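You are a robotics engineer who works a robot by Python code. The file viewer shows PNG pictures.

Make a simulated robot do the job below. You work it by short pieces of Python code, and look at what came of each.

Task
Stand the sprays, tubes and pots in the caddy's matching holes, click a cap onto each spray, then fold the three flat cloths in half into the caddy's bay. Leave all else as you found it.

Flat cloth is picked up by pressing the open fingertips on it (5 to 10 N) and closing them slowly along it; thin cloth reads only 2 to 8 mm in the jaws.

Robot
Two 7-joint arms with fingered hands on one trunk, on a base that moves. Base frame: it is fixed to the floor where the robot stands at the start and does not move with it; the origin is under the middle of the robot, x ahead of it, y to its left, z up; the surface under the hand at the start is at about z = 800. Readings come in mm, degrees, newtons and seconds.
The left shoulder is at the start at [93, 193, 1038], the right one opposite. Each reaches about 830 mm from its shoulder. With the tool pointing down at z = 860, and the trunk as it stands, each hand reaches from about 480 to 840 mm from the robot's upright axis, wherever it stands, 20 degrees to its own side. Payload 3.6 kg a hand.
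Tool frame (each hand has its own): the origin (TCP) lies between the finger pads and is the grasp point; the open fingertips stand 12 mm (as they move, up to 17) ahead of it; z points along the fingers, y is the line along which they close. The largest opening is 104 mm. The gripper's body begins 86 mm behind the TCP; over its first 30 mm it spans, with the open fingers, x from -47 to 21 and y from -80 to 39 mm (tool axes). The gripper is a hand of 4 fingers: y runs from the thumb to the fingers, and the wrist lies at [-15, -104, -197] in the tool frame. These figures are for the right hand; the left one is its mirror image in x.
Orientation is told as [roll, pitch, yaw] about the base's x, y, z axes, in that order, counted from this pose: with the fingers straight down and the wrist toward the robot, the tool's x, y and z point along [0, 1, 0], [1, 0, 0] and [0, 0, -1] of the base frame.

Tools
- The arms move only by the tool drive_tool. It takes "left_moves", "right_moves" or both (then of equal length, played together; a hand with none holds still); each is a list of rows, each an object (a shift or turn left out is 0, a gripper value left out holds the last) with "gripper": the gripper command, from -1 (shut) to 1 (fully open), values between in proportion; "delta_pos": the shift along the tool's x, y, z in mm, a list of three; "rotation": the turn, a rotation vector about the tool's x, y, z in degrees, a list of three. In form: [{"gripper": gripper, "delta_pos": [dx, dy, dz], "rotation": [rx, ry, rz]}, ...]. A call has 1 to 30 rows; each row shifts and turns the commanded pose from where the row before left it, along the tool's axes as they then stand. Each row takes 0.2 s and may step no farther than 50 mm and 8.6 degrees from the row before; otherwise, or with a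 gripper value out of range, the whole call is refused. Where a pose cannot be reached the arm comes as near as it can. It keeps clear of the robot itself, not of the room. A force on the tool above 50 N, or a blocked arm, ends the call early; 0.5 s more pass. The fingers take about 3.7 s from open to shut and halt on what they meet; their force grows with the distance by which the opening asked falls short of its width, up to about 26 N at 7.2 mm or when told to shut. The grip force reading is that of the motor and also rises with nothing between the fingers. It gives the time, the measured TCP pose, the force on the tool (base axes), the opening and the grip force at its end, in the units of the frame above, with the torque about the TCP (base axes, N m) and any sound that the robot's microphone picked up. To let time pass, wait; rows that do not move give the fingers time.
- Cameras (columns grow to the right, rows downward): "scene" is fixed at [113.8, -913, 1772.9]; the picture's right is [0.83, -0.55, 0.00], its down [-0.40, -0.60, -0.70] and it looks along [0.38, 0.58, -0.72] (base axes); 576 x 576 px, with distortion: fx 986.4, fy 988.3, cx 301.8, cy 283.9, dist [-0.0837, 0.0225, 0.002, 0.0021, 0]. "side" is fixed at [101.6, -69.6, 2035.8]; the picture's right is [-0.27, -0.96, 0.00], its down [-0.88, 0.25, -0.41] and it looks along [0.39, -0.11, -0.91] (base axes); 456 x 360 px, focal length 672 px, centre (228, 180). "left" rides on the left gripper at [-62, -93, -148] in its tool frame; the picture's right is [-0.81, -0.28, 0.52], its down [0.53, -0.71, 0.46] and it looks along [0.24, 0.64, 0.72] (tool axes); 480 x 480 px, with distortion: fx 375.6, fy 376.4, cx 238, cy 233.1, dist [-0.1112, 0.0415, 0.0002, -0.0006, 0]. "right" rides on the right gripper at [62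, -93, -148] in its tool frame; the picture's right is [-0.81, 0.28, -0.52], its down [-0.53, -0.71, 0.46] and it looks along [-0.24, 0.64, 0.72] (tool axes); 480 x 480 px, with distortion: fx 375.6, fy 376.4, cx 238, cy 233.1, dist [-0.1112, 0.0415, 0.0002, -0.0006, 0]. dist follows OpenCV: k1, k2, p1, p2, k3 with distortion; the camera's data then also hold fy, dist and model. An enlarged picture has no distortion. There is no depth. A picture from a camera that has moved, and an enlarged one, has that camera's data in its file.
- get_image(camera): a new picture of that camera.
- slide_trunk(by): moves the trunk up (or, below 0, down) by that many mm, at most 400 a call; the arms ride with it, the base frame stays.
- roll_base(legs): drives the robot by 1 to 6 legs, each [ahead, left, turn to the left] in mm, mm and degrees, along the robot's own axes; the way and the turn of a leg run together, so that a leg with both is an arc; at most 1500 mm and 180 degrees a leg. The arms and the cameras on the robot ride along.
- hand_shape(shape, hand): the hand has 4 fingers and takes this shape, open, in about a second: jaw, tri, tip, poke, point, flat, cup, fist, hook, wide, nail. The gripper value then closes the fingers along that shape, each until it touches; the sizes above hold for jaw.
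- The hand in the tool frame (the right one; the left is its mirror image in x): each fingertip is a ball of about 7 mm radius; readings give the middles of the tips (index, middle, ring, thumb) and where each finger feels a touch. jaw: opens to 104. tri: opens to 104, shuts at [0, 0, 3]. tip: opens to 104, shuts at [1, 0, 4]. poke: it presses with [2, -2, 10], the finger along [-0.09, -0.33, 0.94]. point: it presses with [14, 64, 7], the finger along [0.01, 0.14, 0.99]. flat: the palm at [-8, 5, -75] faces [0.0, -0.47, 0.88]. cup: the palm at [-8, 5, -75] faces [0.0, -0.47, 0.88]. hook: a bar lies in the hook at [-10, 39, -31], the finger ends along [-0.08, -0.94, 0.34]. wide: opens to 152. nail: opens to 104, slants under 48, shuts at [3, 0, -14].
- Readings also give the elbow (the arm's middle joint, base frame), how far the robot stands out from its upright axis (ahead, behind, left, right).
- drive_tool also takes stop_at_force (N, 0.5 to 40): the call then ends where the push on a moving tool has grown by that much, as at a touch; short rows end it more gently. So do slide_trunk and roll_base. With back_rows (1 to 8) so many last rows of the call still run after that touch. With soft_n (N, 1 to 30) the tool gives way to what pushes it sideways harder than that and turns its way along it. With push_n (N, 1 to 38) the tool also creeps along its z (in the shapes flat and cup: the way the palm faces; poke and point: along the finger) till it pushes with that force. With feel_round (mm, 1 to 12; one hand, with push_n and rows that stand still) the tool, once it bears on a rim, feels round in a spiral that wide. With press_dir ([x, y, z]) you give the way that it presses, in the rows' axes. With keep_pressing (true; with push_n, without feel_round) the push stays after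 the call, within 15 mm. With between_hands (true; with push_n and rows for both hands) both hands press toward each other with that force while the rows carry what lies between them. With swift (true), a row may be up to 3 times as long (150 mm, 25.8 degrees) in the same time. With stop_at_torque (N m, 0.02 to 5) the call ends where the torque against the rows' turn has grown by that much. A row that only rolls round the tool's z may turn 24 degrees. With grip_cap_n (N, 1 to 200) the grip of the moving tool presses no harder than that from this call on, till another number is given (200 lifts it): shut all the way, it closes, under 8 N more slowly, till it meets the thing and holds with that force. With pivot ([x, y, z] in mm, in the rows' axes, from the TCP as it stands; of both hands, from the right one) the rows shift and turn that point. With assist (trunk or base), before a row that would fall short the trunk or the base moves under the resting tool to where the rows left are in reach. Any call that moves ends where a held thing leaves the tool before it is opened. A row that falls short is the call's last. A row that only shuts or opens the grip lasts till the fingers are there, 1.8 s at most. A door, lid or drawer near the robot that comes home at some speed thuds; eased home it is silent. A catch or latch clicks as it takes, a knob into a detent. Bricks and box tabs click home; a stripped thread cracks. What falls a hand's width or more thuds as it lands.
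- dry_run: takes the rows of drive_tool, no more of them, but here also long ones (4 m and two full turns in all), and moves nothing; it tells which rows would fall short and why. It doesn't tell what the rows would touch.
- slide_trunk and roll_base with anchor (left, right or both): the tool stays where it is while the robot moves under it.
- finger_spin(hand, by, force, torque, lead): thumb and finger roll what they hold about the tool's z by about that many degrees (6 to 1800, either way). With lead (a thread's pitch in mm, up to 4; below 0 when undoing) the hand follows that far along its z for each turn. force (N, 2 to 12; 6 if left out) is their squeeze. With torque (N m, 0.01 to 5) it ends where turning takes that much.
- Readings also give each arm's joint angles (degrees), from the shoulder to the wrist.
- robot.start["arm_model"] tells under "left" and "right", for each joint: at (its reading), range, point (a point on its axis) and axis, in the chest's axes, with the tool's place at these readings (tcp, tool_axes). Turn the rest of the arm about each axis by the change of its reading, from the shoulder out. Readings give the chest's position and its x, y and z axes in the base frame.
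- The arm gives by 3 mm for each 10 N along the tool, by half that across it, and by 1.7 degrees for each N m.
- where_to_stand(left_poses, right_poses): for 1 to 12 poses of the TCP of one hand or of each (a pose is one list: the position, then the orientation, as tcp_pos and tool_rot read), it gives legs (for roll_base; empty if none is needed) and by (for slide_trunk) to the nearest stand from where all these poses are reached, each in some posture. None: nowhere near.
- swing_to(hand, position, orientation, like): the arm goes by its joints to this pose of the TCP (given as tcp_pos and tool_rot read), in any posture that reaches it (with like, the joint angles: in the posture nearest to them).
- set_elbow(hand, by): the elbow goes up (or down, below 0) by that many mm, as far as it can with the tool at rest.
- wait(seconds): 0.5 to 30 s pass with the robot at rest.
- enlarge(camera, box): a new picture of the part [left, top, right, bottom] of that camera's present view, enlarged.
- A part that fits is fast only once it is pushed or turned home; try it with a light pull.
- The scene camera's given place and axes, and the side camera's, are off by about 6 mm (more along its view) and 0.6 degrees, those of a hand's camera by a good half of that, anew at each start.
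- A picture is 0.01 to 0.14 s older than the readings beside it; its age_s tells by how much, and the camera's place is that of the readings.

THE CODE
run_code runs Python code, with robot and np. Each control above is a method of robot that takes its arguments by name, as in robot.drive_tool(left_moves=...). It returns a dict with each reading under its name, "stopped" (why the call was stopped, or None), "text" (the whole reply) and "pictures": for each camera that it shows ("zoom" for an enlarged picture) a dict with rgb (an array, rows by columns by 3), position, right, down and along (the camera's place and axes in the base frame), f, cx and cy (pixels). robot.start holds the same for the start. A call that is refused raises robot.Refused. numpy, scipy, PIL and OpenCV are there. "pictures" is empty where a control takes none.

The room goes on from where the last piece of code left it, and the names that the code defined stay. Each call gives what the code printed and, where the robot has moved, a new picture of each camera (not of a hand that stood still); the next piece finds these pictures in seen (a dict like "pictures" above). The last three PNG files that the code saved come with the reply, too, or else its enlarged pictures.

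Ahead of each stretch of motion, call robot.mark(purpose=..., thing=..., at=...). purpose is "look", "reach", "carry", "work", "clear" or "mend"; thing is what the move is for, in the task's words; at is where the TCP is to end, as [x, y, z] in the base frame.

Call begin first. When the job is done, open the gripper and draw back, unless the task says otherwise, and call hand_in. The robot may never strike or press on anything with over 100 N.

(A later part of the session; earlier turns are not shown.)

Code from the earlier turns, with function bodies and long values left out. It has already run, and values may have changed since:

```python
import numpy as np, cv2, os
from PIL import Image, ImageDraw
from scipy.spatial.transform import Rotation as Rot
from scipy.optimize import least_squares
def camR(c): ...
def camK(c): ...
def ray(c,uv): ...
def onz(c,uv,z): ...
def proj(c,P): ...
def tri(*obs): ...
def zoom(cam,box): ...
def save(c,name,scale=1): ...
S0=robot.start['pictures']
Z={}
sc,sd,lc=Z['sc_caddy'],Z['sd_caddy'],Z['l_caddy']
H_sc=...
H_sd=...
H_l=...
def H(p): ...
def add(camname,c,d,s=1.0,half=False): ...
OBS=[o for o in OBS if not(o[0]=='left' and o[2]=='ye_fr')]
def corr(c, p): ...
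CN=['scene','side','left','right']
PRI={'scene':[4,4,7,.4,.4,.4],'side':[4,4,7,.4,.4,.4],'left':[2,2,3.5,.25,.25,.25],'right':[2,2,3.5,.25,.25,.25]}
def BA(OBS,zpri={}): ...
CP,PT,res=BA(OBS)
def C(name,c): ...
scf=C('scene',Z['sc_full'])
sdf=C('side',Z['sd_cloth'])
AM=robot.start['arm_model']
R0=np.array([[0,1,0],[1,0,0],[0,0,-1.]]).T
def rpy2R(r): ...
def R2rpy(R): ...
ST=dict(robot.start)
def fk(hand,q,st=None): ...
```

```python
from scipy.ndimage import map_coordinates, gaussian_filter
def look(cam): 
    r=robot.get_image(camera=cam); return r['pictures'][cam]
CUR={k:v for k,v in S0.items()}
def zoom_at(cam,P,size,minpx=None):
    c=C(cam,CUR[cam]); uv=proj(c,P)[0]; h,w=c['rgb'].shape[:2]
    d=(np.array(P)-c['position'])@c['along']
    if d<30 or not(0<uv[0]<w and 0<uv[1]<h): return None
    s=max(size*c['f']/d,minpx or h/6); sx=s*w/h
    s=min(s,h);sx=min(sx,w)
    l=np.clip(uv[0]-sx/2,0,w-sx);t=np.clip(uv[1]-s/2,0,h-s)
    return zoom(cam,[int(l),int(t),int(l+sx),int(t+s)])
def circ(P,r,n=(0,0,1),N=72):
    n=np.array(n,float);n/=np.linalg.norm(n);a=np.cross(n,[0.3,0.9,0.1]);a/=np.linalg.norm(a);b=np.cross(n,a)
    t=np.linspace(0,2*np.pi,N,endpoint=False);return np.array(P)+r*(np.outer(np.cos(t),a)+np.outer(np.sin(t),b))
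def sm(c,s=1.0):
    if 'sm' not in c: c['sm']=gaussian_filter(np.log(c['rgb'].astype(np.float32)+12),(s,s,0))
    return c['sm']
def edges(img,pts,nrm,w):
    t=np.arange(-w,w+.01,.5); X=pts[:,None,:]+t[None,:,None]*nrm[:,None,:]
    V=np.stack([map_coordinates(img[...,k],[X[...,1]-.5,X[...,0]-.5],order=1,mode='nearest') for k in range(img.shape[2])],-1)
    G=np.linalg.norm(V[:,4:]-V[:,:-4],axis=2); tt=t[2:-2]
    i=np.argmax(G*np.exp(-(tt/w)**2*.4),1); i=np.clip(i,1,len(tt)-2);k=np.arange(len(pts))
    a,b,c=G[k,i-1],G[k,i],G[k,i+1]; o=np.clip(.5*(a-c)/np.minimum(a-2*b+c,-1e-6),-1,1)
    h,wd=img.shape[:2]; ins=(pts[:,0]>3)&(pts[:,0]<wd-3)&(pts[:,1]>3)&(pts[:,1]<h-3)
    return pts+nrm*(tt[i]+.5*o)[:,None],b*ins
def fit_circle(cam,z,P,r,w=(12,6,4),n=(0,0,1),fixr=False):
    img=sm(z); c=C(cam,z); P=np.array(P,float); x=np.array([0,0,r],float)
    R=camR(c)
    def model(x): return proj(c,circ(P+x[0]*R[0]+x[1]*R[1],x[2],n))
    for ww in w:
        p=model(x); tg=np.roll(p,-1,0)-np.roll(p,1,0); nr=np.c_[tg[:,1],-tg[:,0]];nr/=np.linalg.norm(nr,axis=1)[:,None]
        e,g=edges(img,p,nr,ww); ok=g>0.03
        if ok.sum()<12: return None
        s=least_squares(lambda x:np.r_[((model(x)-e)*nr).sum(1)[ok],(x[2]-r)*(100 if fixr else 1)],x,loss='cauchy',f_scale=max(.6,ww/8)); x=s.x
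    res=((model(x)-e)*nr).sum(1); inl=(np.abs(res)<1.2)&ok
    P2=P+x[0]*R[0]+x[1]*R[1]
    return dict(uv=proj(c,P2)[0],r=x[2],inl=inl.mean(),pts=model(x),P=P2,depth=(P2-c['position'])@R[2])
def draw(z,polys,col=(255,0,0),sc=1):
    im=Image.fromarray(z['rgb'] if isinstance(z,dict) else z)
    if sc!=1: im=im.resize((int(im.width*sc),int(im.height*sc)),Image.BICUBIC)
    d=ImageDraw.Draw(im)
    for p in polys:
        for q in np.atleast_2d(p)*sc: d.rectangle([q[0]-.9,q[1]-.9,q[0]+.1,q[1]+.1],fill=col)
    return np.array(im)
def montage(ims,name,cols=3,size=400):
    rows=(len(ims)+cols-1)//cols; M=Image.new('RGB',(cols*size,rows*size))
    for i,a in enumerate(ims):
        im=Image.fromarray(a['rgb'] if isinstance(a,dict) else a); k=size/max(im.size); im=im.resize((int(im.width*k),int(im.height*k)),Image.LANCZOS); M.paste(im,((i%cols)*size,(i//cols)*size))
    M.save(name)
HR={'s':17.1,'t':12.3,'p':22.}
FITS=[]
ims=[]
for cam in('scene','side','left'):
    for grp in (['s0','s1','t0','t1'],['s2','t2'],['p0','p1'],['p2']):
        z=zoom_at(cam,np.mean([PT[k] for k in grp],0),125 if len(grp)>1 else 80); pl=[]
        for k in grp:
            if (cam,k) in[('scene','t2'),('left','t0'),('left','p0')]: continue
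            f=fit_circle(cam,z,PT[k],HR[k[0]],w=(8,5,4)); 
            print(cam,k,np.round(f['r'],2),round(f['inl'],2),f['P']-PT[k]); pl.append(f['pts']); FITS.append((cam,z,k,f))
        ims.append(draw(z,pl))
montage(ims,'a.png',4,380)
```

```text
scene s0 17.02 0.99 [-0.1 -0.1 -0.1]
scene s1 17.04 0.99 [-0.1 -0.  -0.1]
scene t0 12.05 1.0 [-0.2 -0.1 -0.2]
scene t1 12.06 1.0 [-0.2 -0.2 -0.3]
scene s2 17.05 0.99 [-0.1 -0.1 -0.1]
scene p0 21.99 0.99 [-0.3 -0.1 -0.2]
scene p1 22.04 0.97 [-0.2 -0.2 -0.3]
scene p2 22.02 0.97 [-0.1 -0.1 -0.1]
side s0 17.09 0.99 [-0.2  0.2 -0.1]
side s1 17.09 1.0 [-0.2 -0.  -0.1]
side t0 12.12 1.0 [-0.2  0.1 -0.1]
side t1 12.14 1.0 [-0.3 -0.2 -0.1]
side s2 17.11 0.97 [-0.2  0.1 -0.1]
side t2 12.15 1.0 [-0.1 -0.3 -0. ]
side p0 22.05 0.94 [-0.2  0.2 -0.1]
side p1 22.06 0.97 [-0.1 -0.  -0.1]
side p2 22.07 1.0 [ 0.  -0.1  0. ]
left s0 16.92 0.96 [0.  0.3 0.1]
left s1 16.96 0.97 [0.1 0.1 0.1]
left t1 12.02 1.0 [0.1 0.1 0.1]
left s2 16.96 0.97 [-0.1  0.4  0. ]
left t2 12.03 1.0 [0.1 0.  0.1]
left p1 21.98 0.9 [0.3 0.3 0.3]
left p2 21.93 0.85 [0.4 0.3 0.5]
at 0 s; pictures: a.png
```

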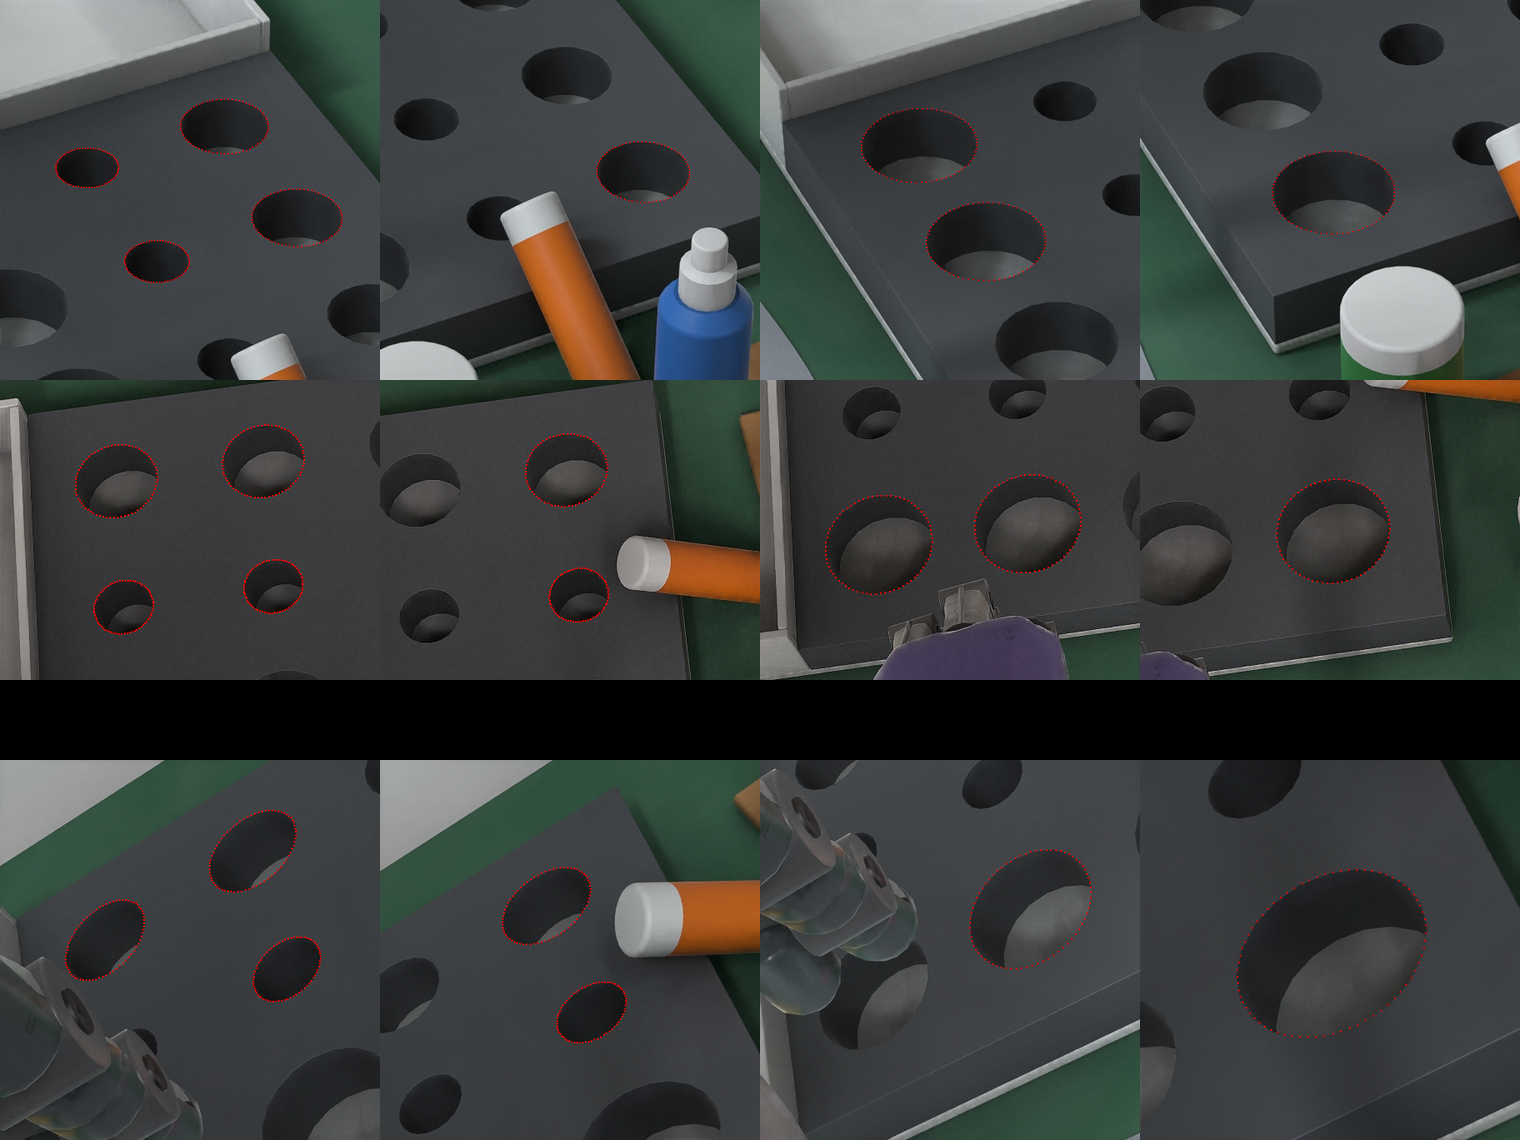

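```python
def sil(c,P,ax,r,h0,h1,N=14):
    ax=np.array(ax,float);out=[]
    for s in(1,-1):
        pts=[]
        for h in np.linspace(h0,h1,N):
            Q=P+ax*h; v=c['position']-Q; v=v-ax*(v@ax); d=np.linalg.norm(v); v/=d; t=np.cross(ax,v)
            pts.append(Q+r*(v*r/d+s*t*np.sqrt(1-(r/d)**2)))
        out.append(np.array(pts))
    return out
def arc(c,P,ax,r,h,a0,a1,N=16):
    ax=np.array(ax,float);Q=P+ax*h; v=c['position']-Q; v=v-ax*(v@ax); v/=np.linalg.norm(v); t=np.cross(ax,v)
    a=np.radians(np.linspace(a0,a1,N)); return Q+r*(np.outer(np.cos(a),v)+np.outer(np.sin(a),t))
# curves of each kind from shape parameters
SH={'S':[15.5,85,9.5,92,103,5.5,111.5],'T':[10.5,66,79],'P':[20.5,45,58],'C':[13.5,30]}
def curves(kind,c,P,ax,s):
    if kind=='S':
        return sil(c,P,ax,s[0],4,s[1]-3)+[arc(c,P,ax,s[0],1.5,-70,70),arc(c,P,ax,s[2],s[3],-70,70)]+sil(c,P,ax,s[2],s[3]+1,s[4]-2,5)+[arc(c,P,ax,s[5]-.3,s[6]-.3,115,245,10)]
    if kind=='T':
        return sil(c,P,ax,s[0],4,s[2]-3)+[arc(c,P,ax,s[0],1.5,-70,70),arc(c,P,ax,s[0],s[1],-70,70),arc(c,P,ax,s[0]-.4,s[2]-.4,110,250)]
    if kind=='P':
        return sil(c,P,ax,s[0],4,s[2]-3)+[arc(c,P,ax,s[0],1.5,-70,70),arc(c,P,ax,s[0],s[1],-75,75,24),arc(c,P,ax,s[0]-.4,s[2]-.4,105,255,24)]
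    if kind=='C':
        return sil(c,P,ax,s[0],2,s[1]-2,10)+[arc(c,P,ax,s[0],0,-75,75,20),arc(c,P,ax,s[0]-.3,s[1]-.3,105,255,20)]
def fit_obj(kind,views,P,ax=(0,0,1),free=(1,1,1,0,0),shape=False,w=(14,7,4),use=None,prior=None):
    P=np.array(P,float);ax=np.array(ax,float);ax/=np.linalg.norm(ax)
    a=np.cross(ax,[0.31,0.9,0.05] if abs(ax[1])<.7 else [1,0,0]);a/=np.linalg.norm(a);b=np.cross(ax,a)
    s0=np.array(SH[kind],float);fr=np.r_[np.array(free,bool),np.full(len(s0),shape)];x=np.zeros(fr.sum())
    cs=[C(n,z) for n,z in views]
    def un(x):
        y=np.zeros(len(fr));y[fr]=x;A=ax+np.radians(y[3])*a+np.radians(y[4])*b
        return P+y[:3],A/np.linalg.norm(A),s0+y[5:]
    def model(x):
        p,A,s=un(x);out=[]
        for c in cs:
            cv=curves(kind,c,p,A,s)
            if use is not None: cv=[cv[i] for i in use]
            out.append([proj(c,q) for q in cv])
        return out
    for ww in w:
        E=[];NR=[];OK=[]
        for (n,z),cv in zip(views,model(x)):
            for p in cv:
                tg=np.gradient(p,axis=0);nr=np.c_[tg[:,1],-tg[:,0]];nr/=np.linalg.norm(nr,axis=1)[:,None]+1e-9
                e,g=edges(sm(z),p,nr,ww);E.append(e);NR.append(nr);OK.append(g>0.1)
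        E=np.vstack(E);NR=np.vstack(NR);OK=np.concatenate(OK)
        rs=lambda x:((np.vstack([p for cv in model(x) for p in cv])-E)*NR).sum(1)
        x=least_squares(lambda x:np.r_[rs(x)[OK],x*.1],x,loss='cauchy',f_scale=max(.8,ww/6)).x
    r=rs(x);p,A,s=un(x);m=model(x);inl=[];i=0
    for cv in m:
        n=sum(len(q) for q in cv);inl.append(round(float(((np.abs(r[i:i+n])<1.5)&OK[i:i+n]).mean()),2));i+=n
    return dict(P=p,ax=A,s=s,inl=inl,ims=[draw(z,cv,(255,255,0) if kind=='T' else (255,0,0)) for (n,z),cv in zip(views,m)])
def views_at(P,size,cams=('scene','side','right','left')):
    out=[]
    for n in cams:
        z=zoom_at(n,P,size)
        if z is not None: out.append((n,z))
    return out
ims=[];VW={};OB={}
for k,h in(('SA',111.5),('TA',79),('PC',58),('CC',30)):
    P=PT[k]-[0,0,h]; VW[k]=views_at(P+[0,0,h/2],h+45,('scene','side','right'))
    f=fit_obj(k[0],VW[k],P,shape=True); print(k,f['P'],np.round(f['s'],2).tolist(),f['inl']); ims+=f['ims'];OB[k]=f
montage(ims,'a.png',3,480)
```

```text
SA [ 706.3 -156.3  805. ] [16.0, 84.91, 9.58, 85.75, 103.0, 5.8, 109.84] [0.95, 1.0, 0.4]
TA [ 679.  -376.3  806. ] [11.02, 65.41, 77.13] [0.93, 0.26, 0.93]
PC [ 602.6 -260.1  805. ] [20.95, 43.51, 55.24] [0.93, 0.95, 0.29]
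CC [ 603.3 -397.5  799.7] [13.97, 29.73] [0.95, 0.43, 0.9]
at 0 s; pictures: a.png
```

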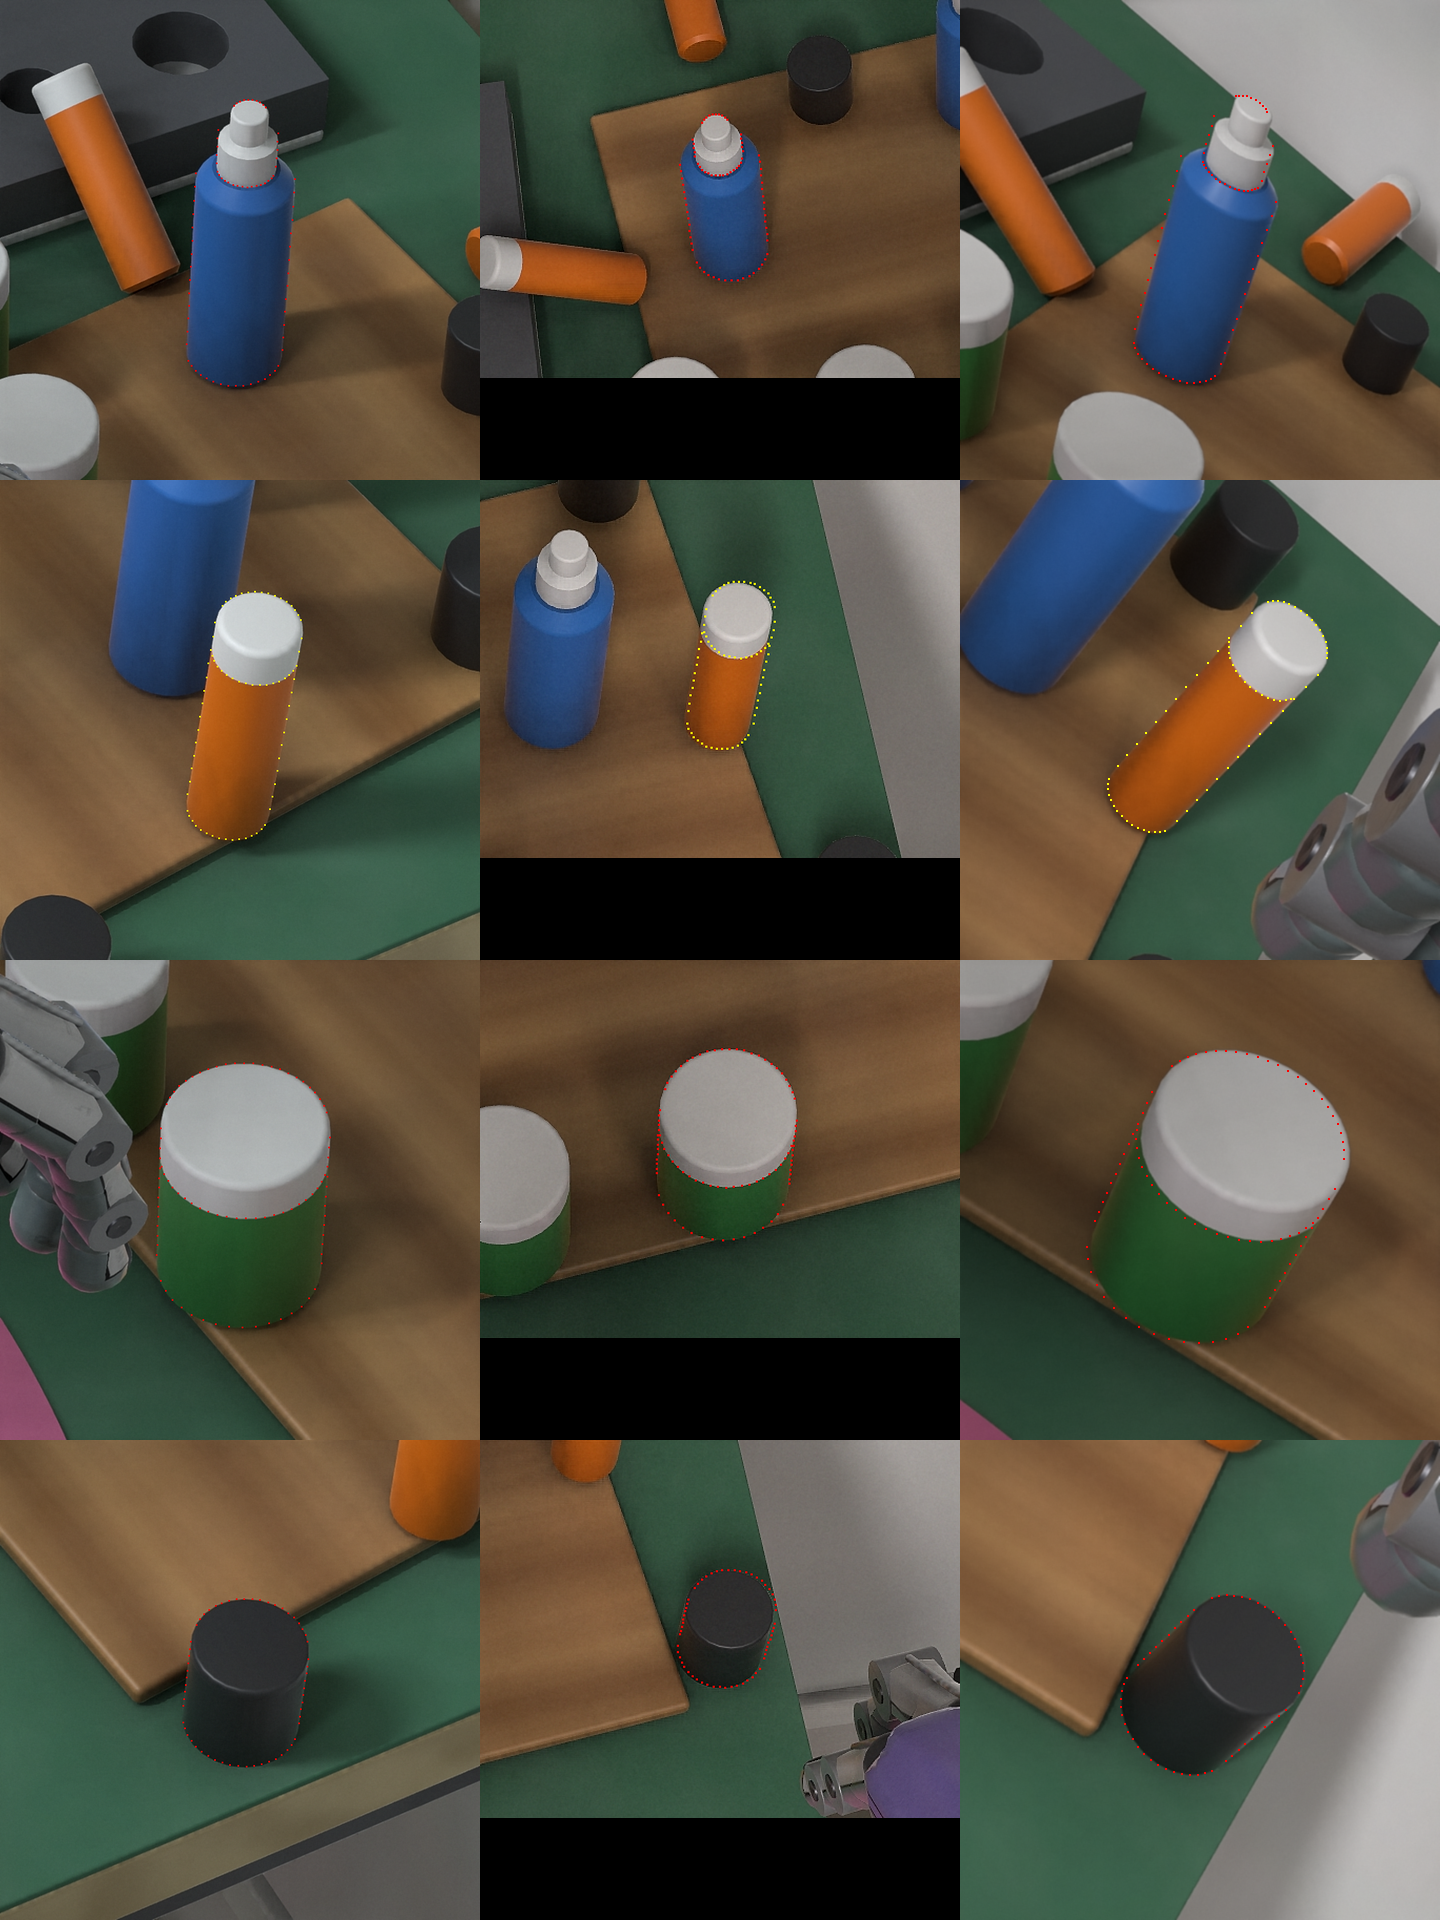

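```python
SH={'S':[16,81,9.55,86,98,5.8,110],'T':[11,66,78],'P':[21,44,56],'C':[14,30]}
HR={'s':17.,'t':12.,'p':22.}
HT={'S':110,'T':78,'P':56,'C':30}
OB2=[]  # cam, pose-id, cam dict, point name, height offset, normalized xy, sigma(rad)
def pid(cam,c): return cam+str(np.round(np.r_[c['position'],np.array(c['along'])*1000],0).tolist())
def addobs(cam,c,name,uv,spx,dz=0):
    o,v=ray(c,uv); q=camR(c)@v
    OB2.append(dict(cam=cam,pid=pid(cam,c),pos=np.array(c['position'],float),R=camR(c),name=name,dz=dz,xy=q[:2]/q[2],sig=spx/c['f']))
for cn,c,n,uv,s in OBS:
    if n[0] in 'SPCT' or n in H_sd: continue
    addobs(cn,c,n,uv,s*2)
for cam,z,k,f in FITS: addobs(cam,z,k,f['uv'],0.5)
W={k:(PT[k]-[0,0,HT[k[0]]] if k[0] in 'SPCT' else PT[k]) for k in PT}
def measure_standing(k,cams,minin=.6,show=None):
    h=HT[k[0]]
    for n,z in views_at(W[k]+[0,0,h/2],h+45,cams):
        f=fit_obj(k[0],[(n,z)],W[k]); 
        if show is not None: show+=f['ims']
        print(k,n,f['inl'],f['P']-W[k])
        if f['inl'][0]>=minin:
            c=C(n,z)
            addobs(n,z,k,proj(c,f['P'])[0],.6,0); addobs(n,z,k,proj(c,f['P']+[0,0,h])[0],.6,h)
for k in['SA','SB','SC','TA','PA','PB','PC','CA','CB','CC']:
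    measure_standing(k,('scene','side','right','left'))
def BA2(zpri={}):
    global CP,W,PE
    cnt={}
    for o in OB2: cnt.setdefault(o['name'],set()).add(o['pid'])
    names=sorted(n for n in cnt if len(cnt[n])>1); O=[o for o in OB2 if o['name'] in names]
    pids=sorted({o['pid'] for o in O if o['cam'] in('left','right')})
    ni=np.array([names.index(o['name']) for o in O]);ci=np.array([CN.index(o['cam']) for o in O]);pi=np.array([pids.index(o['pid']) if o['pid'] in pids else len(pids) for o in O])
    pos=np.array([o['pos'] for o in O]);R=np.array([o['R'] for o in O]);xy=np.array([o['xy'] for o in O]);sg=np.array([o['sig'] for o in O]);dz=np.array([[0,0,o['dz']] for o in O])
    npid=len(pids);pri=np.array([PRI[n] for n in CN])
    def f(x):
        cp=x[:24].reshape(4,6);pe=np.vstack([x[24:24+6*npid].reshape(-1,6),np.zeros(6)]);P=x[24+6*npid:].reshape(-1,3)
        p=cp[ci]+pe[pi]; q=np.einsum('nij,nj->ni',R,P[ni]+dz-pos)-p[:,:3]; q=Rot.from_rotvec(np.radians(p[:,3:])).apply(q)
        r=(q[:,:2]/q[:,2:]-xy)/sg[:,None]; r=np.sign(r)*np.sqrt(8*(np.sqrt(1+r*r/4)-1)+1e-12)
        return np.r_[r.ravel(),(cp/pri).ravel(),(pe[:-1]/[.5,.5,.5,.08,.08,.08]).ravel(),[(P[names.index(n)][2]-z)/s for n,(z,s) in zpri.items()]]
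    x0=np.r_[np.ravel([CP[n] for n in CN]),np.zeros(6*npid),np.ravel([W[n] for n in names])]
    s=least_squares(f,x0,x_scale='jac')
    CP={n:s.x[6*i:6*i+6] for i,n in enumerate(CN)};PE=dict(zip(pids,s.x[24:24+6*npid].reshape(-1,6)))
    W.update(dict(zip(names,s.x[24+6*npid:].reshape(-1,3))))
    r=f(s.x)[:2*len(O)].reshape(-1,2);cov=np.linalg.inv(s.jac.T@s.jac);sd=np.sqrt(np.diag(cov))
    with np.printoptions(precision=2):
        for i,n in enumerate(CN): print(n,CP[n],'+-',sd[6*i:6*i+6])
        print('rms',np.sqrt((r**2).mean()),'sd point',sd[24+6*npid:].reshape(-1,3)[names.index('s1')],'big',[(o['cam'],o['name'],rr) for o,rr in zip(O,r) if np.abs(rr).max()>2.5])
BA2()
for k in W: print(k,W[k])
```

```text
SA scene [0.97] [0.6 0.9 0.2]
SA side [1.0] [ 1.7 -0.3 -2.2]
SA right [0.95] [ 0.8 -0.6  1.3]
SA left [1.0] [ 1.3 -0.4  0. ]
SB scene [0.75] [-2.7 -2.8  5. ]
SB side [1.0] [ 1.6 -0.5 -1.8]
SB right [0.86] [ 0.8 -0.9  1.1]
SC scene [0.88] [-0.8 -1.2  2.4]
SC side [1.0] [ 1.8 -0.9 -2.2]
SC right [0.97] [-0.  -1.1  1.7]
TA scene [0.96] [ 2.7  2.  -3.2]
TA side [0.97] [  5.5  -3.5 -10.1]
TA right [0.97] [ 2.  -2.1  0.2]
PA scene [0.84] [ 2.7  4.1 -4.3]
PA side [0.96] [ 4.3  0.2 -8.5]
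PA right [0.75] [ 2.3  0.7 -0.6]
PA left [0.95] [ 3.   0.2 -2.4]
PB scene [0.6] [ 1.2  1.2 -1.5]
PB side [0.93] [ 3.8 -0.8 -7.2]
PB right [0.88] [ 3.   0.2 -1.3]
PC scene [0.95] [ 2.2  2.7 -3.3]
PC side [0.97] [ 3.1 -1.5 -6.1]
PC right [0.9] [ 2.1 -0.8 -0.3]
CA scene [0.78] [ 5.5  5.4 -6.3]
CA side [0.97] [ 5.2 -1.  -8.1]
CA right [0.98] [ 5.1  0.1 -2.3]
CA left [0.75] [ 3.7 -1.4 -2.3]
CB scene [0.95] [ 4.5  2.5 -4.3]
CB side [0.97] [ 5.3 -2.6 -7.8]
CB right [0.73] [ 2.4 -1.5  0.1]
CC scene [0.93] [ 0.9  0.2 -1.5]
CC side [0.87] [ 1.1 -1.2 -1.7]
CC right [0.97] [ 1.6 -2.2 -1.1]
scene [ 1.12  2.   -0.17 -0.14  0.42  0.26] +- [2.39 1.96 2.33 0.07 0.1  0.11]
side [ 1.05 -1.82 -6.84  0.1   0.34 -0.19] +- [1.98 1.88 2.45 0.07 0.08 0.13]
left [ 0.53 -0.59  7.05 -0.03 -0.19  0.14] +- [1.43 1.44 2.12 0.13 0.11 0.12]
right [-0.61  0.25 -7.38 -0.12 -0.17 -0.09] +- [1.44 1.37 2.05 0.12 0.11 0.12]
rms 0.36426461250553066 sd point [2.08 1.81 1.93] big []
CA [ 771.  -213.4  802.6]
CB [ 781.  -366.2  802.6]
CC [ 605.8 -398.3  797.3]
PA [ 621.6 -113.7  803.1]
PB [ 605.8 -188.7  803.1]
PC [ 605.  -260.9  803.3]
SA [ 709.4 -156.7  803.3]
SB [ 750.4 -276.5  803.1]
SC [ 702.7 -325.2  803.4]
TA [ 681.9 -377.1  803.3]
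bay_fr [825.6 115.1 843.3]
bay_nr [628.6 139.3 844.3]
bd_fl [ 790.  -114.2  800.9]
bd_nl [ 589.8 -112.4  802.2]
bd_nr [ 588.4 -381.1  800.7]
blue [ 668.4 -350.3 1148.5]
cd_fr [803.2 -81.5 825.4]
cd_nr [604.6 -55.9 826.1]
gr_fl [592.3 148.8 798.6]
gr_fr [ 552.7 -100.4  799.4]
p0 [666.7 101.6 826.5]
p1 [659.   39.9 826.5]
p2 [651.2 -21.9 826.8]
pk_fl [ 555.6 -140.1  797.6]
pk_fr [ 516.5 -389.1  800.5]
pk_nr [ 270.2 -353.5  798.8]
s0 [786.1  86.6 826.4]
s1 [778.3  24.9 826.4]
s2 [770.5 -36.9 826.5]
sh_r [ 620.  -420.6 1147.6]
t0 [727.4  93.9 826.5]
t1 [719.6  32.2 826.6]
t2 [711.8 -29.5 826.7]
tb_nr [ 243.9 -375.4  793.6]
ye_fr [616.7 193.7 800.2]
at 0 s; pictures: 074_zoom.png, 075_zoom.png, 076_zoom.png
```

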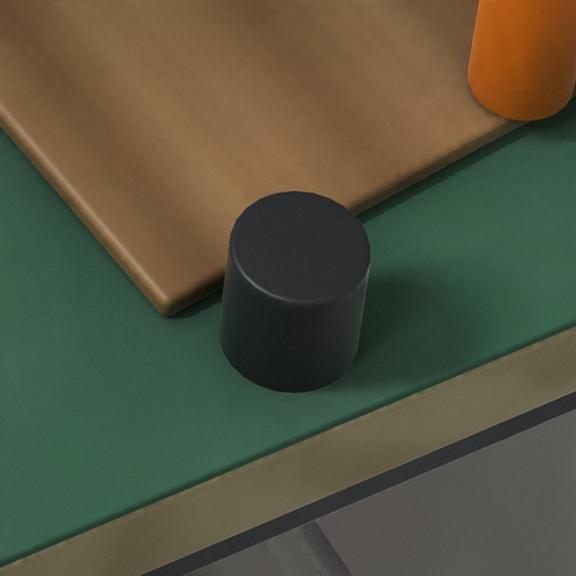

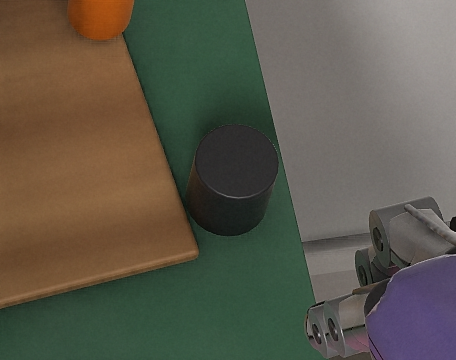

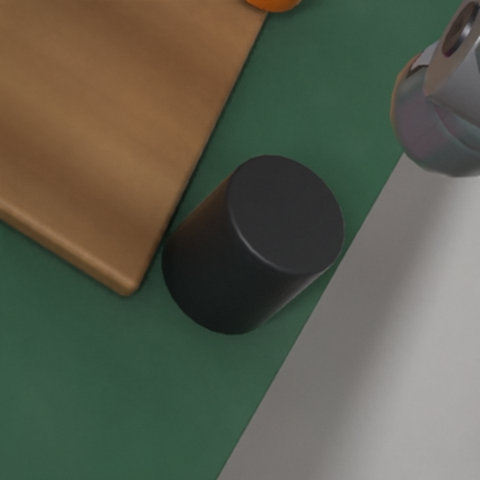

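```python
scI=C('scene',Z['sc_items']);sdC=C('side',Z['sd_caddy']);rI=C('right',Z['r_items']);lI=C('left',Z['l_items'])
top=tri((sdC,(323,149)),(rI,(44,33)),(lI,(61,317)))[0]; bot=tri((scI,(168,134)),(rI,(108,134)),(lI,(198,311)))[0]
print(top,bot,np.linalg.norm(top-bot))
v=views_at((top+bot)/2,120); fB=fit_obj('T',v,bot,top-bot,free=(1,1,1,1,1),w=(20,12,6,4)); print(fB['P'],np.round(fB['ax'],3).tolist(),fB['inl'])
b2=tri((C('scene',Z['sc_lying']),(157,314)),(C('right',Z['r_lying']),(189,297)))[0];print(b2)
v=views_at(b2+[35,0,0],120); fC=fit_obj('T',v,b2,[1,-0.05,0],free=(1,1,1,1,1),w=(25,14,6,4),use=[0,1,3,2]); print(fC['P'],np.round(fC['ax'],3).tolist(),fC['inl'])
montage(fB['ims']+fC['ims'],'a.png',4,420)
```

```text
[706.8 -55.6 853.5] [ 705.  -113.2  808.9] 72.87270719562635
[ 706.5 -112.9  803.8] [-0.001, 0.757, 0.654] [0.79, 0.99, 0.95, 0.97]
[ 805.6 -168.8  806.6]
[ 802.9 -168.8  806.1] [0.999, -0.029, 0.028] [0.53, 0.45, 0.65, 0.35]
at 0 s; pictures: a.png
```

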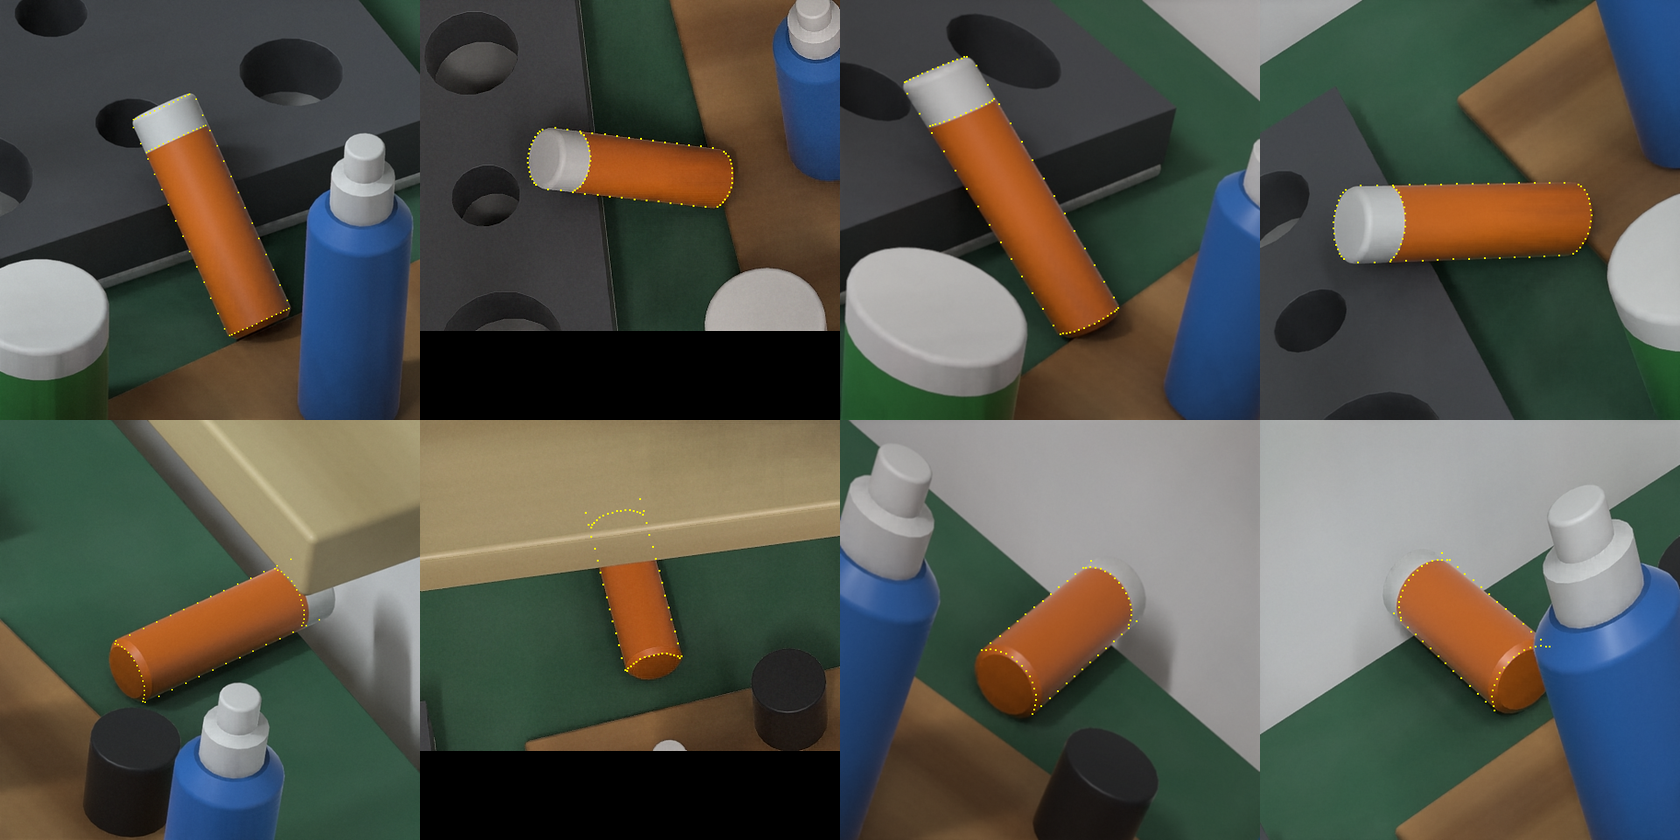

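```python
TB=dict(P=fB['P'],ax=fB['ax']); TC=dict(P=b2,ax=np.array([1,-.03,0]))
def upd(r):
    global ST
    ST.update({k:v for k,v in r.items() if k not in('pictures',)})
    for k,v in r.get('pictures',{}).items():
        if k in CUR: CUR[k]=v
    return r
robot.mark(purpose='reach',thing='spray',at=[709,-157,870])
r=upd(robot.hand_shape(shape='tri',hand='right')); print(r['text'])
CUR['scene']=look('scene');CUR['side']=look('side');CUR['right']=look('right')
a=zoom('scene',[170,240,340,410]);b=zoom('side',[320,160,456,280])
montage([a,b,CUR['right']],'a.png',3,560)
```

```text
time_s: 0.9
left_tcp_pos: [478.0, 35.5, 990.9]
left_tool_rot: [0.0, 0.1, 0.0]
left_ft_force: [-0.2, 0.1, 0.0]
left_torque: [-0.02, -0.03, 0.0]
left_gripper_width: 103.6
left_gripper_force: 0.0
left_shape: jaw
left_fingertips: [[-6.2, 58.3, 3.8], [10.6, 59.2, 4.4], [27.4, 60.1, -0.5], [0.2, -58.9, 1.5]]
left_joint angles: [145.3, 32.2, -80.5, 120.5, 77.2, -97.4, 86.2]
left_elbow: [355.0, 334.0, 1136.0]
right_tcp_pos: [415.2, -361.4, 1021.7]
right_tool_rot: [0.0, 0.0, 0.0]
right_ft_force: [0.0, 0.1, 0.0]
right_torque: [-0.01, 0.01, -0.01]
right_gripper_width: 102.2
right_gripper_force: 0.1
right_shape: tri
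right_fingertips: [[9.6, 58.3, 3.3], [-8.3, 58.7, 4.5], [-25.2, -6.7, -49.4], [-0.2, -59.0, 2.2]]
right_joint angles: [32.5, 88.6, 43.7, 123.1, 90.9, -93.3, 32.2]
right_elbow: [115.0, -505.0, 1049.0]
trunk travel left (down, up): [-266.0, 270.0]
robot x, y, heading: [0.0, 2.5, -0.2]
stands out: [550.0, 290.0, 400.0, 570.0]
chest position: [76.5, -0.0, 1050.0]
chest axes: [[0.8097, 0.0, -0.5869], [0.0, 1.0, 0.0], [0.5869, 0.0, 0.8097]]
at 1 s; pictures: scene, side, a.png
```

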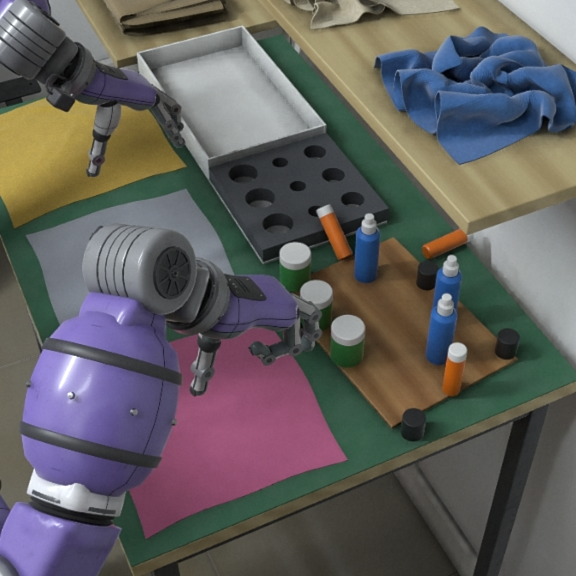

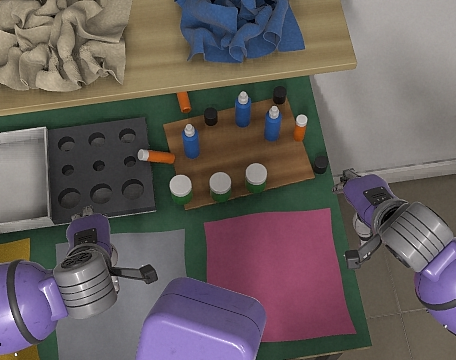

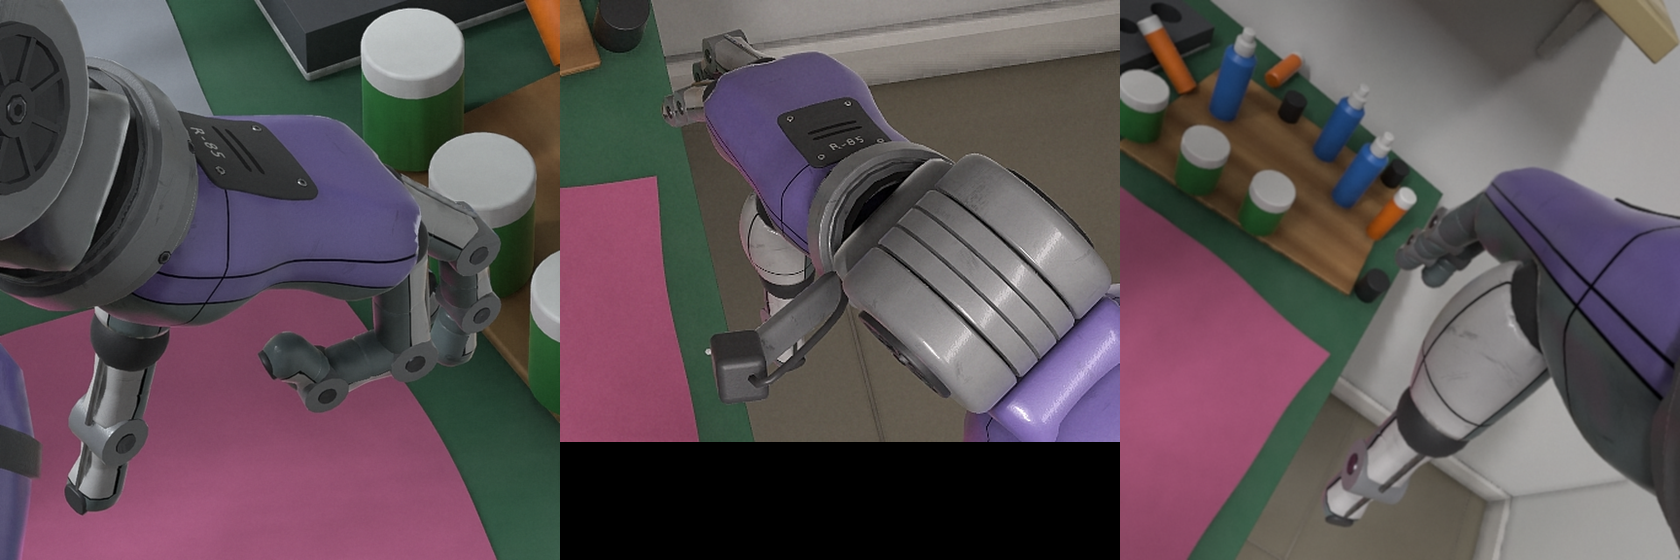

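```python
def pose(h='right'): return np.array(ST[h+'_tcp_pos'],float),rpy2R(ST[h+'_tool_rot'])
def on_toolx(c,uv,x,h='right'):
    p,R=pose(h);o,v=ray(c,uv);o=R.T@(o-p);v=R.T@v;return o+v*(x-o[0])/v[0]
ca=C('scene',a);k=576/560
for n,uv,x in[('ringDIP',(326,395),-33),('ringPIP',(414,364),-35),('ringtip',(283,355),-25),('midPIP',(477,254),-18),('midDIP',(481,315),-16),('thIP',(125,440),-9),('thtip',(92,490),0),('thbase',(128,335),0),('knuckle',(415,235),-36)]:
    print(n,on_toolx(ca,np.array(uv)*k,x))
print(robot.dry_run.__doc__)
def Rg(psi,th,pitch=0): return rpy2R([th,pitch,psi])
def rel_row(p0,R0_,p1,R1,g=None):
    d={'delta_pos':(R0_.T@(p1-p0)).tolist(),'rotation':np.degrees(Rot.from_matrix(R0_.T@R1).as_rotvec()).tolist()}
    if g is not None: d['gripper']=float(g)
    return d
p,R=pose()
seq=[(W['SA']+[0,0,65],Rg(-52,45)),(W['s0']+[0,0,75],Rg(-52,45)),(W['s0']+[0,0,40],Rg(-52,45)),(W['SB']+[0,0,65],Rg(-52,45)),(np.array([830,-170,812.]),Rg(-92,40))]
rows=[]
for q,Q in seq: rows.append(rel_row(p,R,q,Q));p,R=q,Q
r=robot.dry_run(right_moves=rows);print(r['text'],r.keys())
```

```text
ringDIP [-33.   -2.1 -32.3]
ringPIP [-35.   26.7 -29.5]
ringtip [-25.  -11.1 -47.8]
midPIP [-18.   59.9 -41.5]
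midDIP [-16.   63.  -10.4]
thIP [ -9.  -55.5 -23. ]
thtip [  0.  -63.8   4. ]
thbase [  0. -47. -55.]
knuckle [-36.   26.8 -85.7]
None
right hand would fall short: row 2, 3, 5 (row 2: the arm would meet the other arm; short by 63.0 mm and 0.0 degrees; the last pose is in reach with the trunk moved by -100.0 mm; with assist the robot looks for a place from which the rows are in reach)
right fingertips at the last pose, as now bent (base frame): [[837.0, -228.0, 816.0], [824.0, -229.0, 803.0], [779.0, -161.0, 834.0], [833.0, -111.0, 811.0]] dict_keys(['stopped', 'text', 'right hand would fall short', 'right fingertips at the last pose, as now bent (base frame)', 'pictures'])
at 1 s; pictures: scene, side
```

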